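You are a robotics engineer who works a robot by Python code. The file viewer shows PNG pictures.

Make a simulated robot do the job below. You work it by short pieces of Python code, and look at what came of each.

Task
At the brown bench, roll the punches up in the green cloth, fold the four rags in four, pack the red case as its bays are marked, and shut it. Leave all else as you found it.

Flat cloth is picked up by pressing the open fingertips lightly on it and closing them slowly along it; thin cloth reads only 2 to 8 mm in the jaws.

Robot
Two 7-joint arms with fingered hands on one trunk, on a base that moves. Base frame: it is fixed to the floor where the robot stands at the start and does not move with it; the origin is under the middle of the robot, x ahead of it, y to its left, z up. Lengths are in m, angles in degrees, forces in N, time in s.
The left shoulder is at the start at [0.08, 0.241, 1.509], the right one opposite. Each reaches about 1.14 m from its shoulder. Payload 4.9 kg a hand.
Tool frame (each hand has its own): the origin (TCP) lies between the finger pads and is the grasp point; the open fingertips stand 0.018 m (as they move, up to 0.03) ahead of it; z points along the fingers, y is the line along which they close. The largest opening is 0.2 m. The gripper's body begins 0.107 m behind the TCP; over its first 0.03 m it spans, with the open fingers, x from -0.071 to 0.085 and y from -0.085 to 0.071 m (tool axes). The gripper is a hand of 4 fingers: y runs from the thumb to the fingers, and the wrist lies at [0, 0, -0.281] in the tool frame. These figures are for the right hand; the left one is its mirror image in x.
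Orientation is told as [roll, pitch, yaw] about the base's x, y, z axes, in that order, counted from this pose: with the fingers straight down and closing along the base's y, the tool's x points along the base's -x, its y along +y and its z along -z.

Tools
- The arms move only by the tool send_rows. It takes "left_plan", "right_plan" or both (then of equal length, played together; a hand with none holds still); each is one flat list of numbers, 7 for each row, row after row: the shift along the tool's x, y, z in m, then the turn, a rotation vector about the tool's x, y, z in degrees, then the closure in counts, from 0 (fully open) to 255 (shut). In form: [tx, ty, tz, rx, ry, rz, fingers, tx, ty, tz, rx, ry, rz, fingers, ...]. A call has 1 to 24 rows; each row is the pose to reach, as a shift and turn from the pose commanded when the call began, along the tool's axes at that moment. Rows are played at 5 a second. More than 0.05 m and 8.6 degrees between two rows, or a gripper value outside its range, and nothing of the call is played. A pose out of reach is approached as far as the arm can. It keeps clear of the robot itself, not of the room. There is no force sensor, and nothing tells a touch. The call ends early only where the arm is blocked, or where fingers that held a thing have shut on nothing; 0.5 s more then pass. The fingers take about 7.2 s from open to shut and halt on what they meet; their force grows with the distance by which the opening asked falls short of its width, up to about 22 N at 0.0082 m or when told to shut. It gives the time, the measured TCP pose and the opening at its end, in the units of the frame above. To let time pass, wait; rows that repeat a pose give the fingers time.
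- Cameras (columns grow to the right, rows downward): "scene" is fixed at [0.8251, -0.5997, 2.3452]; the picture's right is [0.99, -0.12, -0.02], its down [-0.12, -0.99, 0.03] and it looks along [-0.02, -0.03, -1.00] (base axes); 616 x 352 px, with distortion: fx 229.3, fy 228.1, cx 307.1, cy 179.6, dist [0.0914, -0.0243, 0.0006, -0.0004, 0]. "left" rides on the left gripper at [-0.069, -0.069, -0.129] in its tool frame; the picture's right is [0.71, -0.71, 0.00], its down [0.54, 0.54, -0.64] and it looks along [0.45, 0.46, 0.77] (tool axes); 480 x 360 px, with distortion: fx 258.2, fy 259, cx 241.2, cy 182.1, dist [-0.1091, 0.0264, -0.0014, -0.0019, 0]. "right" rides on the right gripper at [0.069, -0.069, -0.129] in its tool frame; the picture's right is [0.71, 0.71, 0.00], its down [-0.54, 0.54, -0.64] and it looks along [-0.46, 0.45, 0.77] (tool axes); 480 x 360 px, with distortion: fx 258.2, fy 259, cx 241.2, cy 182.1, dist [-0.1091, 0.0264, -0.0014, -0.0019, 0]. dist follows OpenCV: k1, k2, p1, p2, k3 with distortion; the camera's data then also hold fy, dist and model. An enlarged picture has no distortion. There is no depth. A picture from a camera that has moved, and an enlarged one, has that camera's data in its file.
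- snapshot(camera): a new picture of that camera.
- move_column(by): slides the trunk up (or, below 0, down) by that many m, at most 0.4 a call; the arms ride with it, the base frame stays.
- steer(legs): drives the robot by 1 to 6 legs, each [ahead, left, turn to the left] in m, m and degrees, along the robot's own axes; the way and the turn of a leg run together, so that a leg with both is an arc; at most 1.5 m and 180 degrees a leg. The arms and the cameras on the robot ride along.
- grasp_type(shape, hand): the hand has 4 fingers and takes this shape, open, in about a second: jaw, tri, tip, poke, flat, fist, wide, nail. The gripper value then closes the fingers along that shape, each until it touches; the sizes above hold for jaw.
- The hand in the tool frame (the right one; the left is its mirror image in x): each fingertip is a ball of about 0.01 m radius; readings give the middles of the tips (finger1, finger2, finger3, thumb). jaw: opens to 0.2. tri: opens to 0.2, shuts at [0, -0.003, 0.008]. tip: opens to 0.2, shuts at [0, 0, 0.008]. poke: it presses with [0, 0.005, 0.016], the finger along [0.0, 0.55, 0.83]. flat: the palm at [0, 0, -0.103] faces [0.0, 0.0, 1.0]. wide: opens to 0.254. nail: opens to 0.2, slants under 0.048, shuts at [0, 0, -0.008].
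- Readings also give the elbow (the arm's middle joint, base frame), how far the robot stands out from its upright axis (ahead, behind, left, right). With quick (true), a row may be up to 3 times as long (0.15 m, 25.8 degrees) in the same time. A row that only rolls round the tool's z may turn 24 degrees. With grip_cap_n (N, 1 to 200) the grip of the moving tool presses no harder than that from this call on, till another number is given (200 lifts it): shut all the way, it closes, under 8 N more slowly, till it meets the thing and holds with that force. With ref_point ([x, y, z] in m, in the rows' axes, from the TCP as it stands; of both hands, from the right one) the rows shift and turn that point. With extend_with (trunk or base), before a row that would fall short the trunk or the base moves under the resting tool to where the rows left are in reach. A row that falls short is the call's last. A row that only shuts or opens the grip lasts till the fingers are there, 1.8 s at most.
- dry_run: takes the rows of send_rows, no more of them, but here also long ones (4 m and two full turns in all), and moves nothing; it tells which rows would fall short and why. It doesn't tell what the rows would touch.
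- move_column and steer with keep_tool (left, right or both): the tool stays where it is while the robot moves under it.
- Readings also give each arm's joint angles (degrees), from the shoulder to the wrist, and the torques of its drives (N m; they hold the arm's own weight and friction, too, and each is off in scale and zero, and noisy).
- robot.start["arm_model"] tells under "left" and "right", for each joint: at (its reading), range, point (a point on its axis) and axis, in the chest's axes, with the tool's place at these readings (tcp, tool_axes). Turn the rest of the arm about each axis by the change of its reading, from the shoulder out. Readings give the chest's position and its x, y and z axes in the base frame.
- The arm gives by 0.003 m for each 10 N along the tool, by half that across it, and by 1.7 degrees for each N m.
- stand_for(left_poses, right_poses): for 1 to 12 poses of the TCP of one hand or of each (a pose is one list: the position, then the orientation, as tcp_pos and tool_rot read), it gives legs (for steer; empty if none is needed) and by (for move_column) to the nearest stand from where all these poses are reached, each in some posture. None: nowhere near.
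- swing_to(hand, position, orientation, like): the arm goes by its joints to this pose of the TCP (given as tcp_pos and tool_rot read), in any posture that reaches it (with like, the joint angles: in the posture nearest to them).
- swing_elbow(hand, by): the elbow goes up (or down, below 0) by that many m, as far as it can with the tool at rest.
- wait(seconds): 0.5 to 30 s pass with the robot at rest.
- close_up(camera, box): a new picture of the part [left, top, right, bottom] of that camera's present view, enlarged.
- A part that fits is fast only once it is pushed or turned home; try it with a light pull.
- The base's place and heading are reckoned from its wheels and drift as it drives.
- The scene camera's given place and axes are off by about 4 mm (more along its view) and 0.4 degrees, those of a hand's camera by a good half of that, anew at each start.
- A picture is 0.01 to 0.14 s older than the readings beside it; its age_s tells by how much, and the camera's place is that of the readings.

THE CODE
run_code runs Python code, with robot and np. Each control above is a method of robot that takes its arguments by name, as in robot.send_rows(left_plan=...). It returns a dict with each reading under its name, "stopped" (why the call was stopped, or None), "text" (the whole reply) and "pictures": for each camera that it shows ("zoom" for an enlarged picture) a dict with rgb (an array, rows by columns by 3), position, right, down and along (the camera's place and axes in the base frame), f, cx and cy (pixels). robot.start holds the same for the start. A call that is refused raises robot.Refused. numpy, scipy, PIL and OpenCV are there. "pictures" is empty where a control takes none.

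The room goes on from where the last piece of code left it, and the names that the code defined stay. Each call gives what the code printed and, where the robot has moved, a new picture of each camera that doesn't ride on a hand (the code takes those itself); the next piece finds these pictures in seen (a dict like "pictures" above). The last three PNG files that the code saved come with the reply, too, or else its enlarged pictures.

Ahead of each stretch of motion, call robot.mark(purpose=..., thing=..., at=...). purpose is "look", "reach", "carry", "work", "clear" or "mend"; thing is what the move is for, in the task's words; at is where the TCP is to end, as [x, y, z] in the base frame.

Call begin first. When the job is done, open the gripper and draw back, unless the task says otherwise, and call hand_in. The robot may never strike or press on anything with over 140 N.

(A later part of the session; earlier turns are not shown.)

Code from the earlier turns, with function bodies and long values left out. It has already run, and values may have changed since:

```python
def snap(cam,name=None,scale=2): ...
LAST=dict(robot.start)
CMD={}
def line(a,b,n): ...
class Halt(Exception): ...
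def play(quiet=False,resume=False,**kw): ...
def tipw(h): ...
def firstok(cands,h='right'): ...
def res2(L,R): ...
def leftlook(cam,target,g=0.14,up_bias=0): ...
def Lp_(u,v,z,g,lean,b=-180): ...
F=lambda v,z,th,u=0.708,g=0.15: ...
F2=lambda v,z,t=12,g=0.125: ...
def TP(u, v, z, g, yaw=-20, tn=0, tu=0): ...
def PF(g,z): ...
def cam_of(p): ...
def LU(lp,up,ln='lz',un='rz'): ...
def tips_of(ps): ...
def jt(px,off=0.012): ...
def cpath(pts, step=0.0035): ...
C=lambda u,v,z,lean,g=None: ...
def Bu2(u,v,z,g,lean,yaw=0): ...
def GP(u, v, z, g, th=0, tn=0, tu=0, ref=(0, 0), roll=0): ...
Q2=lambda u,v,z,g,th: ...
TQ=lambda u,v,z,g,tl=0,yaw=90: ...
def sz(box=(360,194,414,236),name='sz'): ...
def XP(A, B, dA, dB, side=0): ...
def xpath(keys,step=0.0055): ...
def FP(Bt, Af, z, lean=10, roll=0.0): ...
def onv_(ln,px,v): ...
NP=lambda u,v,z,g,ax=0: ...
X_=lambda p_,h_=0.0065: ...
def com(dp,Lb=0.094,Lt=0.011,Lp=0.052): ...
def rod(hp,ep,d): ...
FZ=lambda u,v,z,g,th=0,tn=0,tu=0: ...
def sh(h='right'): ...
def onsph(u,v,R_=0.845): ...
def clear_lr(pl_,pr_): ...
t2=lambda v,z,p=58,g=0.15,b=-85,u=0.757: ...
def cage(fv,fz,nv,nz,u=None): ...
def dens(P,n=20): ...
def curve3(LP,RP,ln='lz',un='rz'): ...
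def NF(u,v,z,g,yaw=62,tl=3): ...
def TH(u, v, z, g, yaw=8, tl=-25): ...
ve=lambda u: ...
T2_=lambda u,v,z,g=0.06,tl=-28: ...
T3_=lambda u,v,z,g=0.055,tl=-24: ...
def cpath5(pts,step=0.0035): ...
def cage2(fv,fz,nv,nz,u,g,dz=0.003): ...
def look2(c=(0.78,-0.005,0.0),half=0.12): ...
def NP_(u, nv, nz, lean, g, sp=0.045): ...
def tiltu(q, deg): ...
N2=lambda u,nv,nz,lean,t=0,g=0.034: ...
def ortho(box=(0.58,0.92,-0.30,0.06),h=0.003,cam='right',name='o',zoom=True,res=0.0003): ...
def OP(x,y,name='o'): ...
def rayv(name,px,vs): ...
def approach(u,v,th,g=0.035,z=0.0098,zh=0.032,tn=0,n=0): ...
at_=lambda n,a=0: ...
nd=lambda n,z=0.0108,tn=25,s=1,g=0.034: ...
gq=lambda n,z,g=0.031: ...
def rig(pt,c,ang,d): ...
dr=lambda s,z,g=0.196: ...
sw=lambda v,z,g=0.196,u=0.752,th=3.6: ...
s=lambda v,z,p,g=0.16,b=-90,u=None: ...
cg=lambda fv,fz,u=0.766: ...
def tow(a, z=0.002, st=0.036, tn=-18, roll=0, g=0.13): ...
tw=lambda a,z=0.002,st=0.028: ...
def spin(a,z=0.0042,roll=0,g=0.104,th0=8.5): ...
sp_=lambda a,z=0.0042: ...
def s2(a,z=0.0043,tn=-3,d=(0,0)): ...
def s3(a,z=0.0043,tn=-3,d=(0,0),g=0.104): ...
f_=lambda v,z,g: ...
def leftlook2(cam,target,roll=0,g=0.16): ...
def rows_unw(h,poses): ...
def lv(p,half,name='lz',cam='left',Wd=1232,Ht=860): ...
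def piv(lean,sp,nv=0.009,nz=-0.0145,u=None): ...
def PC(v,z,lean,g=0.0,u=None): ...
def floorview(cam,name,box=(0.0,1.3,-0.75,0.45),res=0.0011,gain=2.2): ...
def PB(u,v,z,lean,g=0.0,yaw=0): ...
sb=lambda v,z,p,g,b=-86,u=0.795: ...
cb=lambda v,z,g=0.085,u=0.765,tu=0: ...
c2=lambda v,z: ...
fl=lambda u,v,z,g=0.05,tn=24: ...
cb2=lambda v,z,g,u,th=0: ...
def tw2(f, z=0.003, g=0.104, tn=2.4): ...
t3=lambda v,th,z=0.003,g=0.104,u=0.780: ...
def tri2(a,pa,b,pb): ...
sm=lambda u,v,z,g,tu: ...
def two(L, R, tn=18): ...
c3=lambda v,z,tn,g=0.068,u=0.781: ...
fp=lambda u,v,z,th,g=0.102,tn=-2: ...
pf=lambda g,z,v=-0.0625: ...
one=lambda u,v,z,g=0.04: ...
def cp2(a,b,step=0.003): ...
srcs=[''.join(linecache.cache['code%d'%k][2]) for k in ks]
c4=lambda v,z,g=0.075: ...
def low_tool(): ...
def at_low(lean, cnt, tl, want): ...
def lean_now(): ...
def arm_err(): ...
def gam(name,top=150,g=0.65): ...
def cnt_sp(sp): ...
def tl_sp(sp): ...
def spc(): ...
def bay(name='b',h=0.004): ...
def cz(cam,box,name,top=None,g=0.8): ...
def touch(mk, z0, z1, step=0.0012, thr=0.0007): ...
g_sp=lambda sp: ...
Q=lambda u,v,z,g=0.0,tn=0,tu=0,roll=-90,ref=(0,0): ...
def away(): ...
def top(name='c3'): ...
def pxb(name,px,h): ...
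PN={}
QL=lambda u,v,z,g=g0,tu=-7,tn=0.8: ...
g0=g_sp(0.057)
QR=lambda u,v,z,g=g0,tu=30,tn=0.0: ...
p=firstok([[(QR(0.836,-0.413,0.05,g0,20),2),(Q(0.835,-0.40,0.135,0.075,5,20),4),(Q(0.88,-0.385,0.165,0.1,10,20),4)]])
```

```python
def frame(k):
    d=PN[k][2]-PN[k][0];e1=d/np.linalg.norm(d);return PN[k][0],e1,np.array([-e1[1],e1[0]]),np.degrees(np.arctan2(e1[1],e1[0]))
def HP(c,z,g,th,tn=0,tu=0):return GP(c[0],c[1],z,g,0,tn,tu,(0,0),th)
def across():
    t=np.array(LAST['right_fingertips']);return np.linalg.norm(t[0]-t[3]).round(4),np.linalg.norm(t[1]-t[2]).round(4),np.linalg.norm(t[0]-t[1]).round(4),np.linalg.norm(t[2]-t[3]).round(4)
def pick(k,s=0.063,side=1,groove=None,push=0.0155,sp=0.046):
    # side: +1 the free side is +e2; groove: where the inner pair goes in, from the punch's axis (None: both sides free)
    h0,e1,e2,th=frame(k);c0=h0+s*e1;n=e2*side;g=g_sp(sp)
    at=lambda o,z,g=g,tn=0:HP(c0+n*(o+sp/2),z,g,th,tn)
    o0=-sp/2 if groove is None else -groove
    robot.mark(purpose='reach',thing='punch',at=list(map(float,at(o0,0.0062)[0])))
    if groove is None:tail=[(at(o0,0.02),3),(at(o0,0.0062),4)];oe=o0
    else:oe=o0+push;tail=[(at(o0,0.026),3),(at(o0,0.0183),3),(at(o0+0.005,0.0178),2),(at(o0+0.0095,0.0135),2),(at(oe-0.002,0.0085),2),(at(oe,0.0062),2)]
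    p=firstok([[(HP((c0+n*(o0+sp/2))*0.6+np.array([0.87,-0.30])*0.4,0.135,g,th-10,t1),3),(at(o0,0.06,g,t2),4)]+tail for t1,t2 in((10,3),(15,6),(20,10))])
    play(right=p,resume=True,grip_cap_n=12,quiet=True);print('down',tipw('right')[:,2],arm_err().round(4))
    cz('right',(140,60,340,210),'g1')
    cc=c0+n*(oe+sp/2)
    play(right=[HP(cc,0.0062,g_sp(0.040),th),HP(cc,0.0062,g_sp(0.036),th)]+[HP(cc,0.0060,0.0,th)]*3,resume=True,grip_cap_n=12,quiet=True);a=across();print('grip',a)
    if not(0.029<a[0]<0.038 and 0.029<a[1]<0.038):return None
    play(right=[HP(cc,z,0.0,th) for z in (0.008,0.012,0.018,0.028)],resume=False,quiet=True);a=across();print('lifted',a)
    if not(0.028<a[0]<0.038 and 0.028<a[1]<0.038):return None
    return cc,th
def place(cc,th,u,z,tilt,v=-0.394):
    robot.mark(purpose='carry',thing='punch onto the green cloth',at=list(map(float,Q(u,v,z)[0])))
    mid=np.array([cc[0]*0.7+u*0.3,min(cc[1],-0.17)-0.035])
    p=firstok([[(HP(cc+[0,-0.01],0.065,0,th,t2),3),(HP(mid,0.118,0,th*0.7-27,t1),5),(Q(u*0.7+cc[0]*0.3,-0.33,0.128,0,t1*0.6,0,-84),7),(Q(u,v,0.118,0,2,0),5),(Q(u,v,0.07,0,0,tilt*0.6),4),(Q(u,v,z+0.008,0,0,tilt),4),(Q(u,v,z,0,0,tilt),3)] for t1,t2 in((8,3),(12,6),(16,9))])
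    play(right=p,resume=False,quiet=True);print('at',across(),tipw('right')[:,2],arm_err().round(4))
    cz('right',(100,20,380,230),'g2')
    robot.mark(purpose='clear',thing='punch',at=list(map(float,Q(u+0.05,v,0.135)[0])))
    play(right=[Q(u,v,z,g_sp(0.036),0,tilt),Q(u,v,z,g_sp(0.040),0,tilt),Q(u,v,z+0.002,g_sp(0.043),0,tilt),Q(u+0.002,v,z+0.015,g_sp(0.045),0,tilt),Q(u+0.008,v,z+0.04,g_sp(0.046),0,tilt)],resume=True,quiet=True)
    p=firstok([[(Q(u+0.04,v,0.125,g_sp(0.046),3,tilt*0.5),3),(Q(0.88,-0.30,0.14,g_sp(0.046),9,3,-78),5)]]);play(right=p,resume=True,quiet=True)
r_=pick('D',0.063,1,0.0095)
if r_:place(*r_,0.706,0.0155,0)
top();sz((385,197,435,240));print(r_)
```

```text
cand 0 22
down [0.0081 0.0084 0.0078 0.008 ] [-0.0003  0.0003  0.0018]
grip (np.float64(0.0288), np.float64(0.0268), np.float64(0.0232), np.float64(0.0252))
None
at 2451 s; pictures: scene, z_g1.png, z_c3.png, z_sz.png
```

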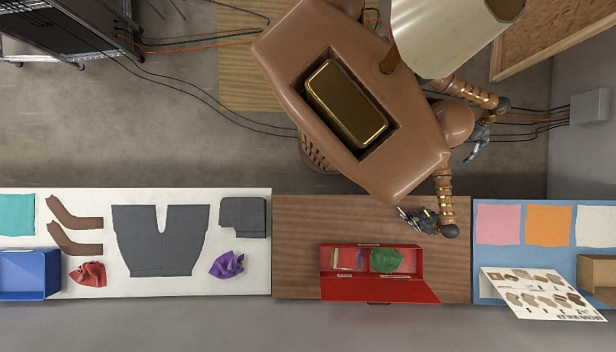

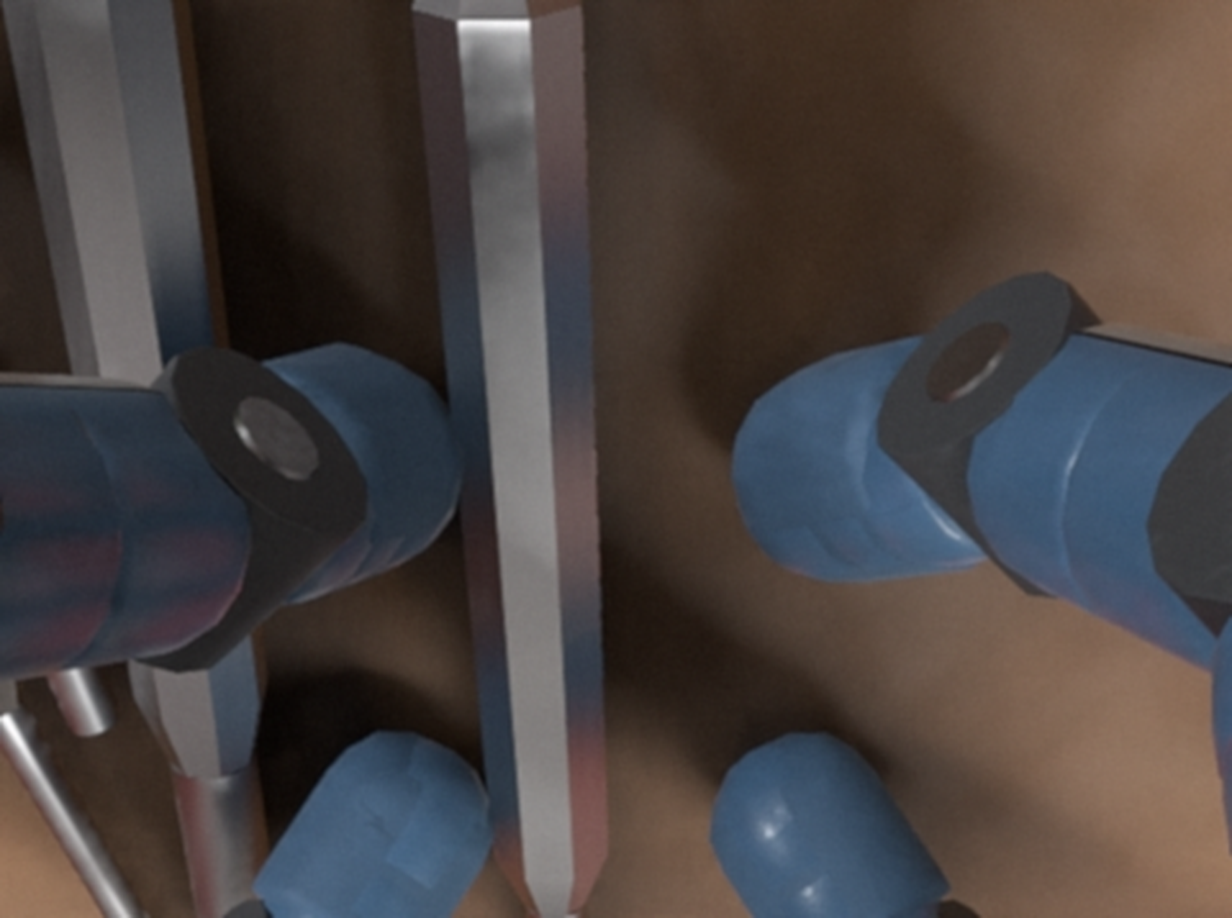

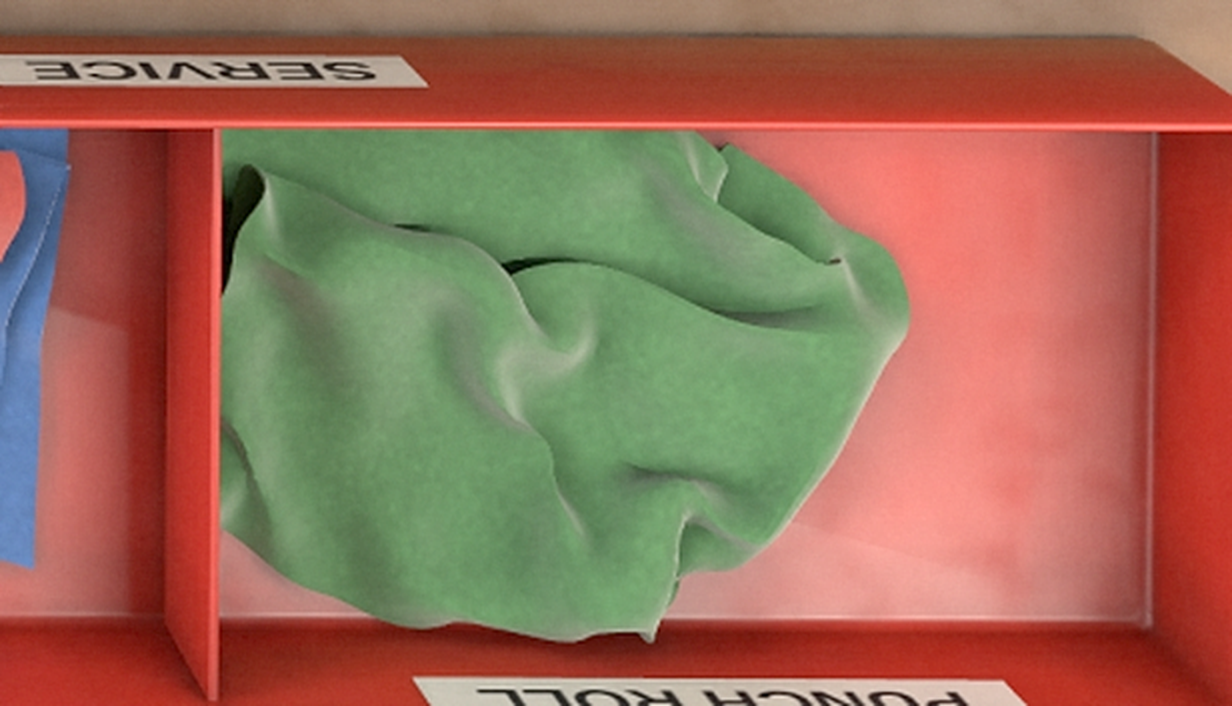

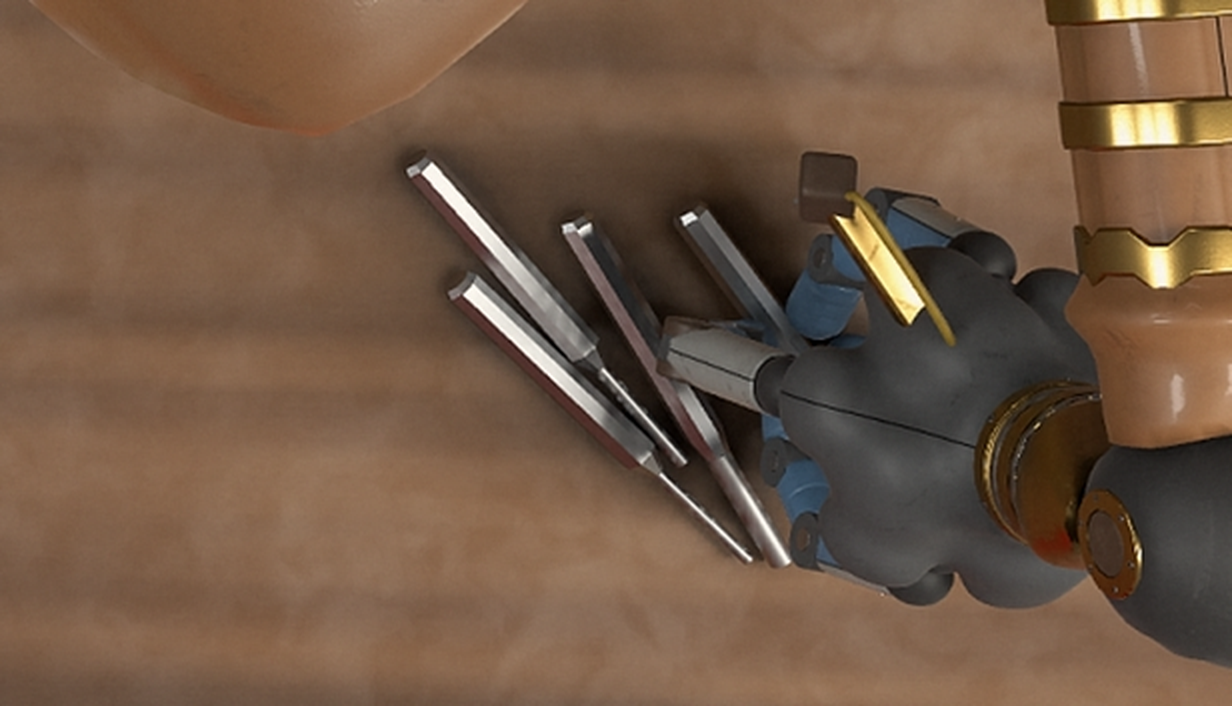

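```python
def lift(cc,th):
    play(right=[HP(cc,z,0.0,th) for z in (0.0075,0.0095,0.013,0.019,0.028)],resume=False,quiet=True);a=across();print('lifted',a,np.array(LAST['right_fingertips'])[:,2])
    return (cc,th) if(0.0235<a[0]<0.038 and 0.0235<a[1]<0.038) else None
h0,e1,e2,th=frame('D');cc=h0+0.063*e1+e2*(0.006+0.023)
print(cc,tips_of(CMD['right']).mean(0),np.array(LAST['right_fingertips'])[:,2])
r_=lift(cc,th);cz('right',(140,20,340,210),'g1')
if r_:place(*r_,0.706,0.0165,0)
top();print(r_)
```

```text
[ 0.9415 -0.152 ] [ 0.9415 -0.152   0.006 ] [0.0018 0.0019 0.0024 0.0033]
lifted (np.float64(0.0236), np.float64(0.0268), np.float64(0.022), np.float64(0.024)) [0.0001 0.0019 0.0024 0.0033]
cand 0 31
STOPPED: stopped in row 8 (right hand): the held thing left the tool; the commanded pose is now the measured one
stopped in row 8 (right hand): the held thing left the tool; the commanded pose is now the measured one
Traceback (most recent call last):
  File "code936", line 7, in <module>
    if r_:place(*r_,0.706,0.0165,0)
          ~~~~~^^^^^^^^^^^^^^^^^^^^
  File "code935", line 27, in place
    play(right=p,resume=False,quiet=True);print('at',across(),tipw('right')[:,2],arm_err().round(4))
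    ~~~~^^^^^^^^^^^^^^^^^^^^^^^^^^^^^^^^^
  File "code155", line 15, in play
    raise Halt(r['stopped'])
Halt: stopped in row 8 (right hand): the held thing left the tool; the commanded pose is now the measured one
at 2459 s; pictures: scene, z_g1.png
```

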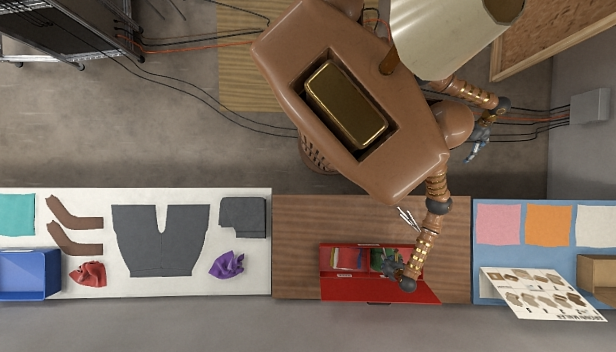

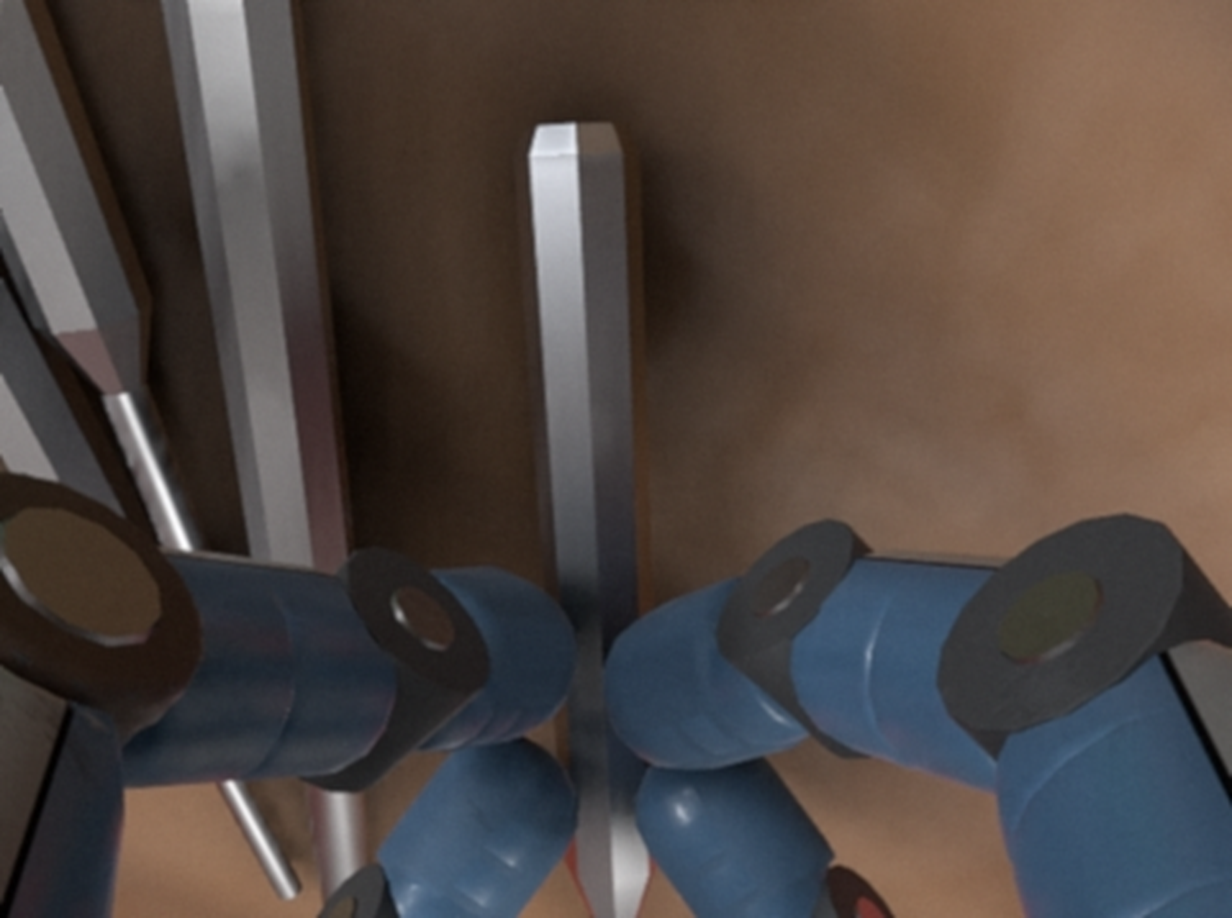

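```python
print(tipw('right'),across())
snap('right','r1')
c=tipw('right').mean(0)
robot.mark(purpose='clear',thing='punch',at=list(map(float,Q(0.88,-0.30,0.14)[0])))
p=firstok([[(Q(c[0]+0.005,c[1],max(c[2]+0.03,0.10),0.01,1,0),3),(Q(0.76,-0.39,0.135,0.035,4,2),4),(Q(0.88,-0.30,0.14,g_sp(0.046),9,3,-78),5)]]);play(right=p,resume=True,quiet=True)
top();sz((385,197,435,240))
for n in range(380,470):
    if 'punch' in srcs[n] and 'def ' in srcs[n] and 'grip_cap' in srcs[n]:print('--',n,srcs[n][:1200])
```

```text
[[ 0.7195 -0.3816  0.0707]
 [ 0.7194 -0.4083  0.07  ]
 [ 0.6933 -0.407   0.0725]
 [ 0.6927 -0.3794  0.0724]] (np.float64(0.0269), np.float64(0.0262), np.float64(0.0267), np.float64(0.0276))
cand 0 12
at 2462 s; pictures: scene, s_r1.png, z_c3.png, z_sz.png
```

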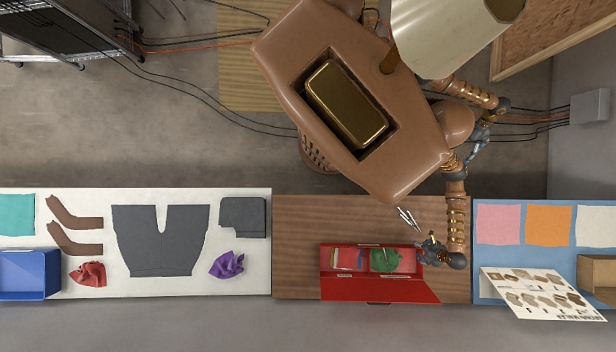

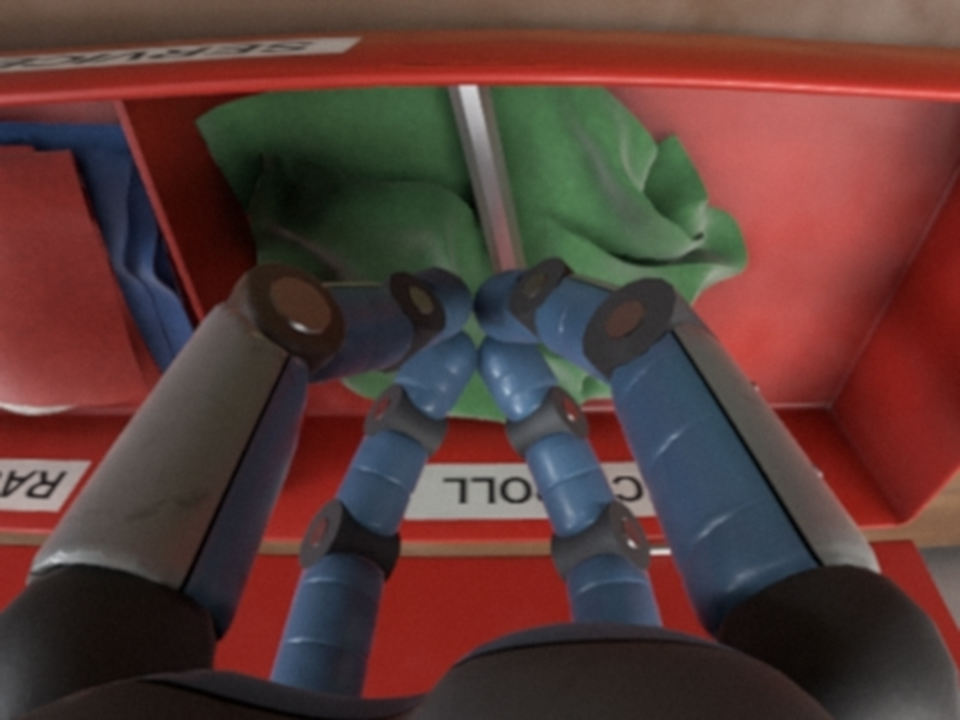

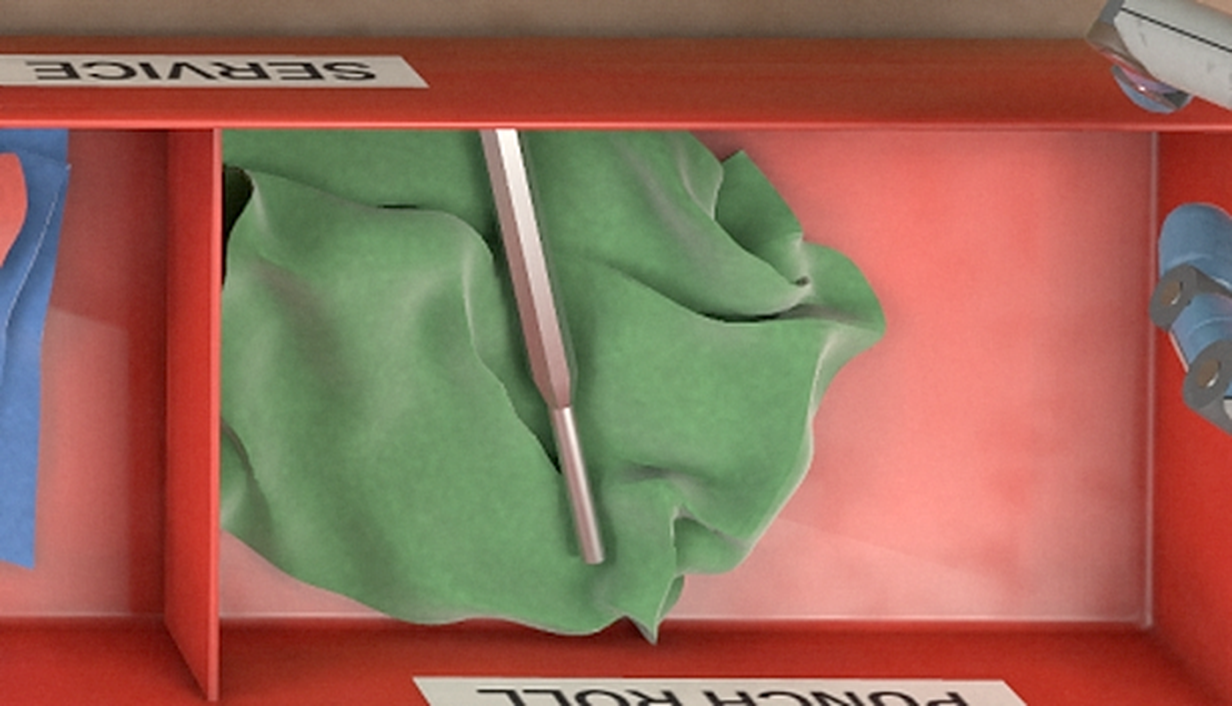

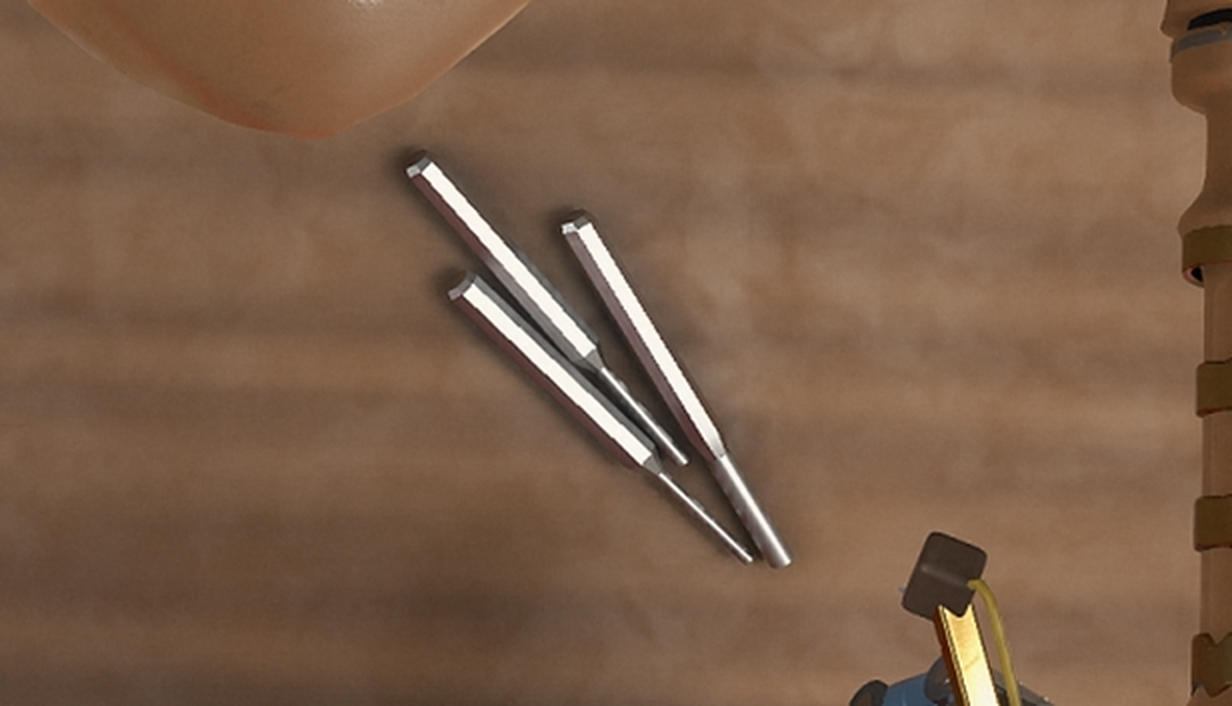

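```python
PN['C'][0]+=[0.0016,0.002]
def pick(k,s=0.063,side=1,groove=None,push=0.016,sp=0.046,cap=6):
    h0,e1,e2,th=frame(k);c0=h0+s*e1;n=e2*side;g=g_sp(sp)
    at=lambda o,z,g=g,tn=0:HP(c0+n*(o+sp/2),z,g,th,tn)
    o0=-sp/2 if groove is None else -groove
    robot.mark(purpose='reach',thing='punch',at=list(map(float,at(o0,0.0075)[0])))
    if groove is None:tail=[(at(o0,0.02),3),(at(o0,0.0078),4)];oe=o0
    else:oe=o0+push;tail=[(at(o0,0.027),3),(at(o0,0.0188),3),(at(o0+0.005,0.0182),2),(at(o0+0.0095,0.014),2),(at(oe-0.002,0.0095),2),(at(oe,0.0078),2)]
    p=firstok([[(HP((c0+n*(o0+sp/2))*0.6+np.array([0.87,-0.30])*0.4,0.125,g,th-10,t1),3),(at(o0,0.06,g,t2),4)]+tail for t1,t2 in((10,3),(15,6),(20,10))])
    play(right=p,resume=True,grip_cap_n=cap,quiet=True);print('down',tipw('right')[:,2],arm_err().round(4))
    cc=c0+n*(oe+sp/2)
    play(right=[HP(cc,0.0076,g_sp(0.041),th),HP(cc,0.0072,g_sp(0.037),th),HP(cc,0.0062,g_sp(0.034),th),HP(cc,0.0050,0.0,th),HP(cc,0.0042,0.0,th),HP(cc,0.0042,0.0,th)],resume=True,grip_cap_n=cap,quiet=True)
    z=0.0042;a=across();print('grip',np.array(a),tipw('right')[:,2],arm_err().round(4),np.array(LAST['right_fingertips'])[:,2])
    if not(0.026<a[0]<0.038 and 0.026<a[1]<0.038):return None
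    play(right=[HP(cc,z,0.0,th) for z in (0.007,0.011,0.018,0.028)],resume=False,quiet=True);a=across();print('lifted',np.array(a),np.array(LAST['right_fingertips'])[:,2])
    if not(0.0275<a[0]<0.038 and 0.0275<a[1]<0.038):
        play(right=[HP(cc,z,0.0,th) for z in (0.018,0.011,0.007)],resume=True,quiet=True);return None
    return cc,th
def place(cc,th,u,z,tilt,v=-0.396,yaw=-83):
    q=lambda u,v,z,g=0.0,tn=0,tu=0:Q(u,v,z,g,tn,tu,yaw)
    robot.mark(purpose='carry',thing='punch onto the green cloth',at=list(map(float,q(u,v,z)[0])))
    mid=np.array([cc[0]*0.7+u*0.3,min(cc[1],-0.17)-0.035])
    p=firstok([[(HP(cc+[0,-0.01],0.065,0,th,t2),2),(HP(mid,0.118,0,th*0.7+0.3*yaw,t1),3),(Q(u*0.7+cc[0]*0.3,-0.33,0.128,0,t1*0.6,0,yaw+5),5),(q(u,v,0.116,0,2,0),4),(q(u,v,0.07,0,0,tilt*0.6),3),(q(u,v,z+0.008,0,0,tilt),3),(q(u,v,z,0,0,tilt),2)] for t1,t2 in((8,3),(12,6),(16,9))])
    play(right=p,resume=False,quiet=True);print('at',np.array(across()),tipw('right')[:,2],arm_err().round(4))
    cz('right',(100,20,380,230),'g2')
    robot.mark(purpose='clear',thing='punch',at=list(map(float,Q(u+0.05,v,0.135)[0])))
    sg=np.sign(tilt) or 1
    play(right=[q(u,v,z,g_sp(0.036),0,tilt),q(u,v,z,g_sp(0.040),0,tilt),q(u,v,z+0.002,g_sp(0.043),0,tilt),q(u+0.002*sg,v,z+0.015,g_sp(0.044),0,tilt),q(u+0.008*sg,v,z+0.04,g_sp(0.044),0,tilt)],resume=True,grip_cap_n=12,quiet=True)
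    p=firstok([[(q(u+0.03,v,0.125,g_sp(0.046),3,tilt*0.4),3),(Q(0.88,-0.30,0.14,g_sp(0.046),9,3,-78),5)]]);play(right=p,resume=True,quiet=True)
r_=pick('C',0.065,1,0.012)
if r_:place(*r_,0.7355,0.0245,20)
else:cz('right',(140,20,340,210),'g2')
top();sz((385,197,435,240));print(r_)
```

```text
cand 0 21
down [0.0081 0.0083 0.0087 0.0084] [-0.0007 -0.      0.0003]
grip [0.0313 0.0299 0.0284 0.0308] [0.0081 0.0085 0.009  0.0081] [-0.0006  0.0005  0.0014] [0.0055 0.005  0.0046 0.0056]
STOPPED: stopped in row 4 (right hand): the held thing left the tool; the commanded pose is now the measured one
stopped in row 4 (right hand): the held thing left the tool; the commanded pose is now the measured one
Traceback (most recent call last):
  File "code938", line 30, in <module>
    r_=pick('C',0.065,1,0.012)
  File "code938", line 15, in pick
    play(right=[HP(cc,z,0.0,th) for z in (0.007,0.011,0.018,0.028)],resume=False,quiet=True);a=across();print('lifted',np.array(a),np.array(LAST['right_fingertips'])[:,2])
    ~~~~^^^^^^^^^^^^^^^^^^^^^^^^^^^^^^^^^^^^^^^^^^^^^^^^^^^^^^^^^^^^^^^^^^^^^^^^^^^^^^^^^^^^
  File "code155", line 15, in play
    raise Halt(r['stopped'])
Halt: stopped in row 4 (right hand): the held thing left the tool; the commanded pose is now the measured one
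at 2470 s; pictures: scene
```

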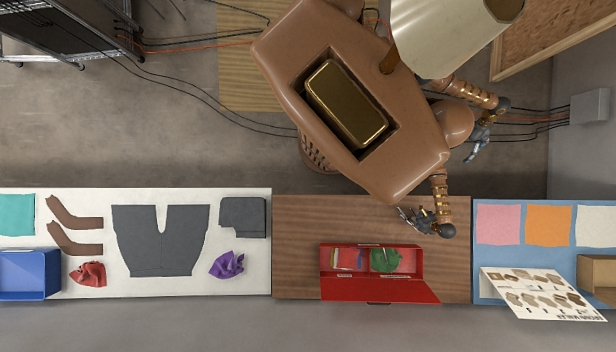

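```python
print(np.array(across()),tipw('right').mean(0));cz('right',(140,20,340,210),'g1')
def safe(**kw):
    try:play(**kw);return True
    except Halt:return False
def grip(cc,th,caps=(13,17),fresh=True):
    for i,cap in enumerate(caps):
        if i or not fresh:
            z=max(tipw('right')[:,2].mean(),0.024)
            play(right=line(CMD['right'],HP(cc,z,g_sp(0.05),th),5)+[HP(cc,0.016,g_sp(0.05),th),HP(cc,0.010,g_sp(0.05),th),HP(cc,0.0078,g_sp(0.05),th)],resume=True,grip_cap_n=cap,quiet=True)
            if tipw('right')[:,2].max()>0.0112:print('on something',tipw('right')[:,2]);play(right=[HP(cc,0.03,g_sp(0.05),th)],resume=True,quiet=True);return None
            pre=[HP(cc,0.0077,g_sp(0.045),th)]
        else:pre=[]
        play(right=pre+[HP(cc,0.0076,g_sp(0.041),th),HP(cc,0.0072,g_sp(0.037),th),HP(cc,0.0062,g_sp(0.034),th),HP(cc,0.0046,0.0,th),HP(cc,0.0030,0.0,th),HP(cc,0.0024,0.0,th)],resume=True,grip_cap_n=cap,quiet=True)
        a=across();print('grip',cap,np.array(a),tipw('right')[:,2],arm_err().round(4),np.array(LAST['right_fingertips'])[:,2])
        if not(0.025<a[0]<0.038 and 0.025<a[1]<0.038):continue
        ok=safe(right=[HP(cc,z,0.0,th) for z in (0.005,0.009,0.014,0.02)],quiet=True);b=across();print('lifted',ok,np.array(b),np.array(LAST['right_fingertips'])[:,2])
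        if ok and min(b[:2])>0.0268 and min(b[0]-a[0],b[1]-a[1])>-0.0022:return cc,th
        if ok:safe(right=[HP(cc,z,0.0,th) for z in (0.012,0.007)],quiet=True);play(right=[HP(cc,0.009,g_sp(0.04),th),HP(cc,0.012,g_sp(0.046),th)],resume=True,quiet=True)
    return None
h0,e1,e2,th=frame('C');cc=h0+0.065*e1+e2*(0.004+0.023);print(cc)
r_=grip(cc,th,fresh=False)
if r_:
    try:place(*r_,0.7355,0.0245,20)
    except Halt as e:print('HALT',e,tipw('right').mean(0));cz('right',(100,20,380,230),'g2')
else:cz('right',(140,20,340,210),'g2')
top();print(r_)
```

```text
[0.0248 0.0257 0.0257 0.0231] [ 0.9149 -0.1454  0.0281]
[ 0.9139 -0.1453]
grip 13 [0.0252 0.0271 0.0175 0.0232] [0.0116 0.0129 0.0118 0.0116] [ 0.     -0.0001  0.0045] [0.0033 0.002  0.0031 0.0033]
lifted True [0.0252 0.0274 0.0167 0.0216] [0.0033 0.0022 0.0026 0.0033]
grip 17 [0.0302 0.0305 0.0267 0.0289] [0.0087 0.0086 0.0093 0.0075] [-0.0004 -0.0002  0.0031] [0.0048 0.0048 0.0042 0.0061]
lifted True [0.0249 0.0277 0.0176 0.0208] [0.0032 0.002  0.0027 0.0031]
None
at 2486 s; pictures: scene, z_g1.png, z_g2.png, z_c3.png
```

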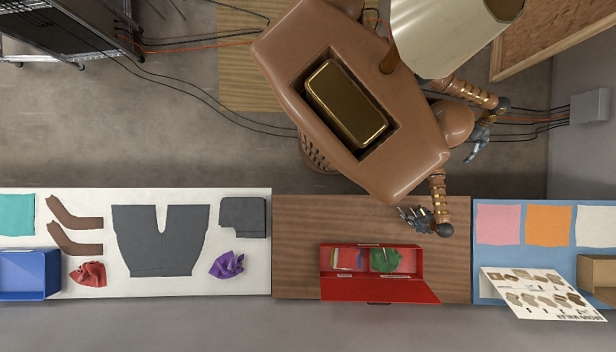

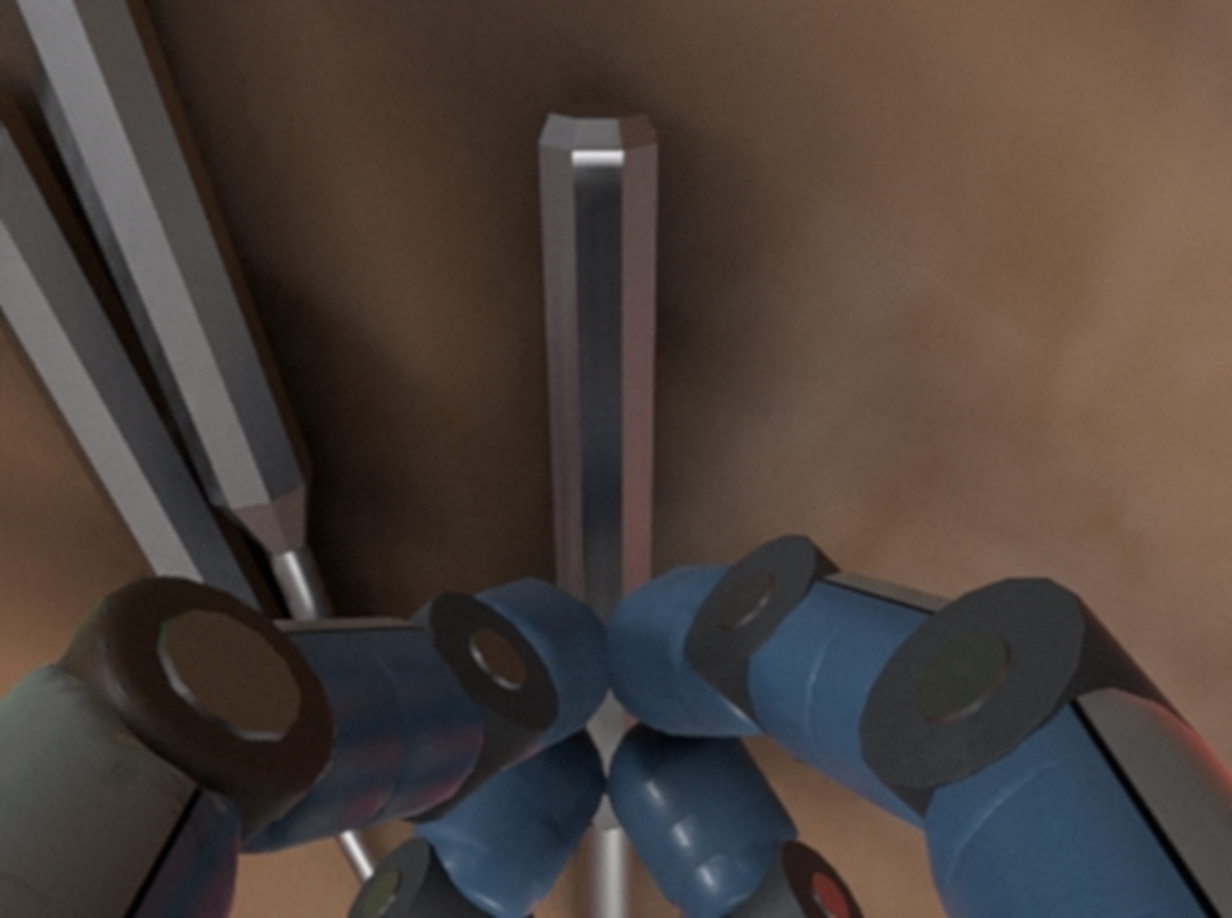

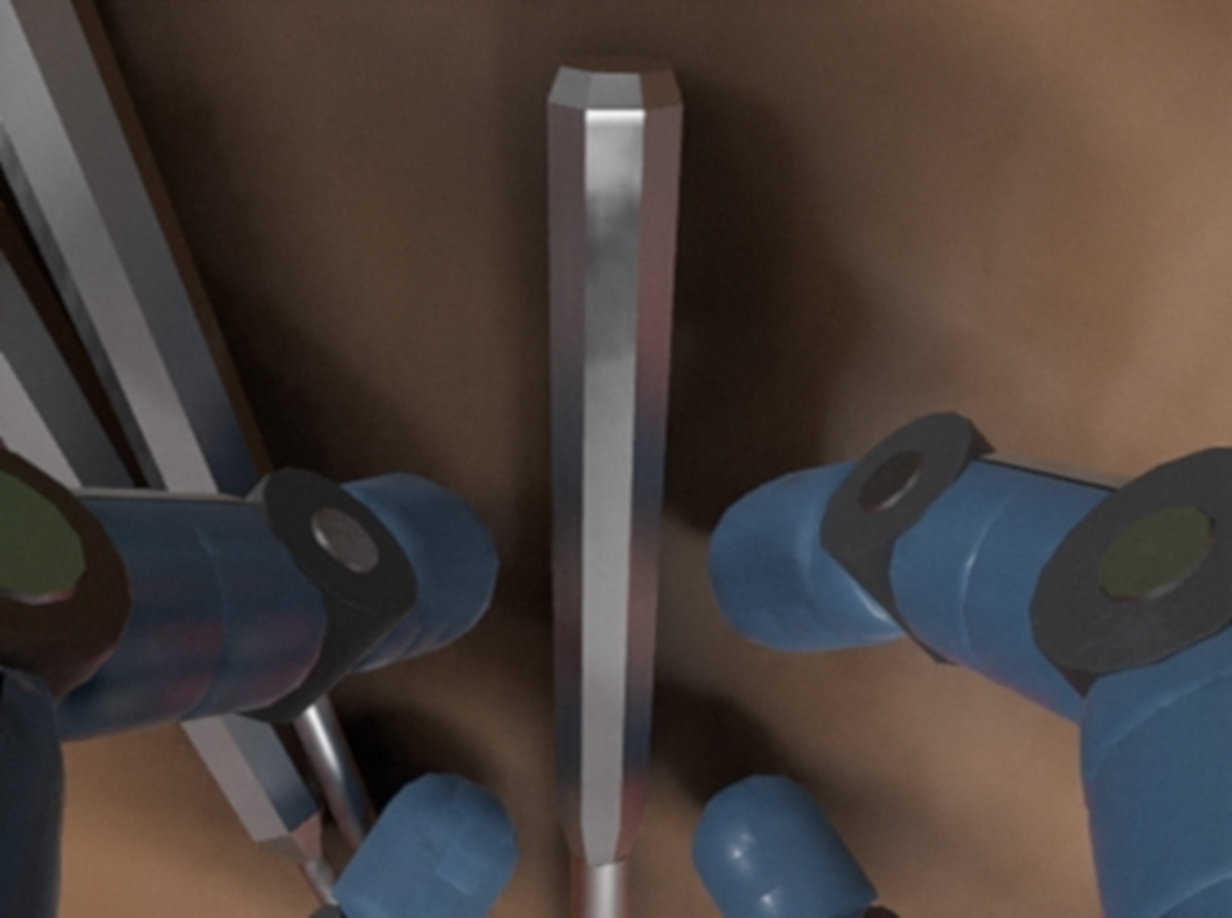

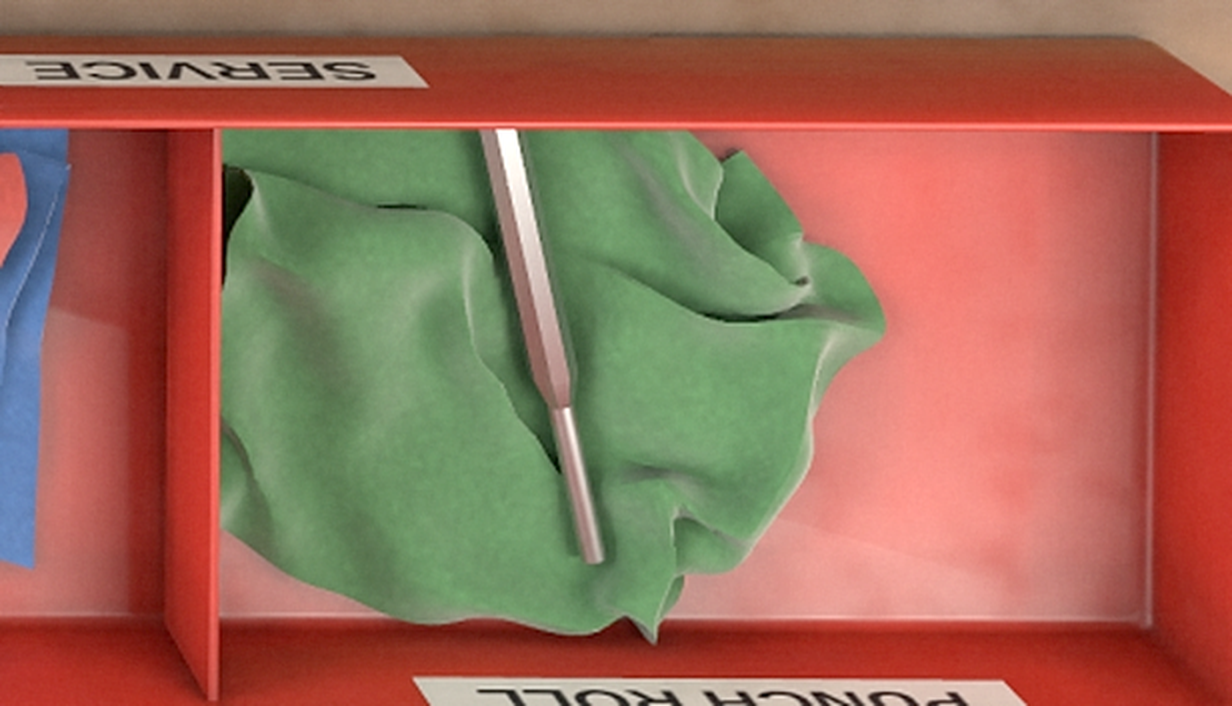

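```python
hd=pxb('g2',(615,70),0.009);tp=pxb('g2',(600,862),0.0085);d=(tp-hd)/np.linalg.norm(tp-hd);print(hd,tp,np.linalg.norm(tp-hd),'s now',(cc-hd)@d,'side',(cc-hd)@np.array([-d[1],d[0]]),np.degrees(np.arctan2(d[1],d[0])))
print('A shoulder',pxb('g2',(290,835),0.009),PN['A'][1])
ds=0.0648-(cc-hd)@d;print('shift',ds)
def grip(cc,th,caps=(13,15),fresh=True):
    for i,cap in enumerate(caps):
        if i or not fresh:
            z=max(tipw('right')[:,2].mean(),0.012 if not i else 0.024)
            play(right=line(CMD['right'],HP(cc,z,g_sp(0.048),th),2 if not i else 5)+([HP(cc,0.015,g_sp(0.048),th)] if i else [])+[HP(cc,0.010,g_sp(0.048),th),HP(cc,0.0078,g_sp(0.048),th)],resume=True,grip_cap_n=cap,quiet=True)
            if tipw('right')[:,2].max()>0.0112:print('on something',tipw('right')[:,2]);play(right=[HP(cc,0.03,g_sp(0.05),th)],resume=True,quiet=True);return None
            pre=[HP(cc,0.0077,g_sp(0.044),th)]
        else:pre=[]
        play(right=pre+[HP(cc,0.0076,g_sp(0.041),th),HP(cc,0.0072,g_sp(0.037),th),HP(cc,0.0062,g_sp(0.034),th),HP(cc,0.0046,0.0,th),HP(cc,0.0036,0.0,th),HP(cc,0.0036,0.0,th)],resume=True,grip_cap_n=cap,quiet=True)
        a=across();print('grip',cap,np.array(a),tipw('right')[:,2],arm_err().round(4))
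        if not(0.0235<a[0]<0.038 and 0.0235<a[1]<0.038):continue
        ok=safe(right=[HP(cc,z,0.0,th) for z in (0.006,0.010,0.015,0.021)],quiet=True);b=across();print('lifted',ok,np.array(b),np.array(LAST['right_fingertips'])[:,2])
        if ok and min(b[:2])>0.0232:return cc,th
        if ok:safe(right=[HP(cc,z,0.0,th) for z in (0.012,0.007)],quiet=True);play(right=[HP(cc,0.009,g_sp(0.04),th),HP(cc,0.012,g_sp(0.046),th)],resume=True,quiet=True)
    return None
cc=cc+d*ds
r_=grip(cc,th,fresh=False)
if r_:
    try:place(*r_,0.7365,0.0265,20,-0.399)
    except Halt as e:print('HALT',e,tipw('right').mean(0));cz('right',(100,20,380,230),'g2')
else:cz('right',(140,20,340,210),'g2')
top();print(r_)
```

```text
[ 0.8725 -0.082 ] [ 0.929  -0.1783] 0.11163022938946254 s now 0.07550869534581285 side 0.0036355210544394244 -59.625245758996584
A shoulder [ 0.8839 -0.1988] [ 0.8635 -0.1572]
shift -0.010708695345812855
grip 13 [0.0276 0.0275 0.0193 0.0245] [0.011  0.0114 0.0122 0.0111] [-0.0002 -0.0003  0.0035]
lifted True [0.0258 0.0272 0.0188 0.0223] [0.0037 0.0035 0.0032 0.0039]
cand 0 22
at [0.0258 0.0279 0.0188 0.0219] [0.0266 0.0258 0.0357 0.0352] [-0.0004 -0.0007 -0.0002]
cand 0 8
(array([ 0.9084, -0.1361]), np.float64(-58.22320247151282))
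at 2499 s; pictures: scene, z_g2.png, z_c3.png
```

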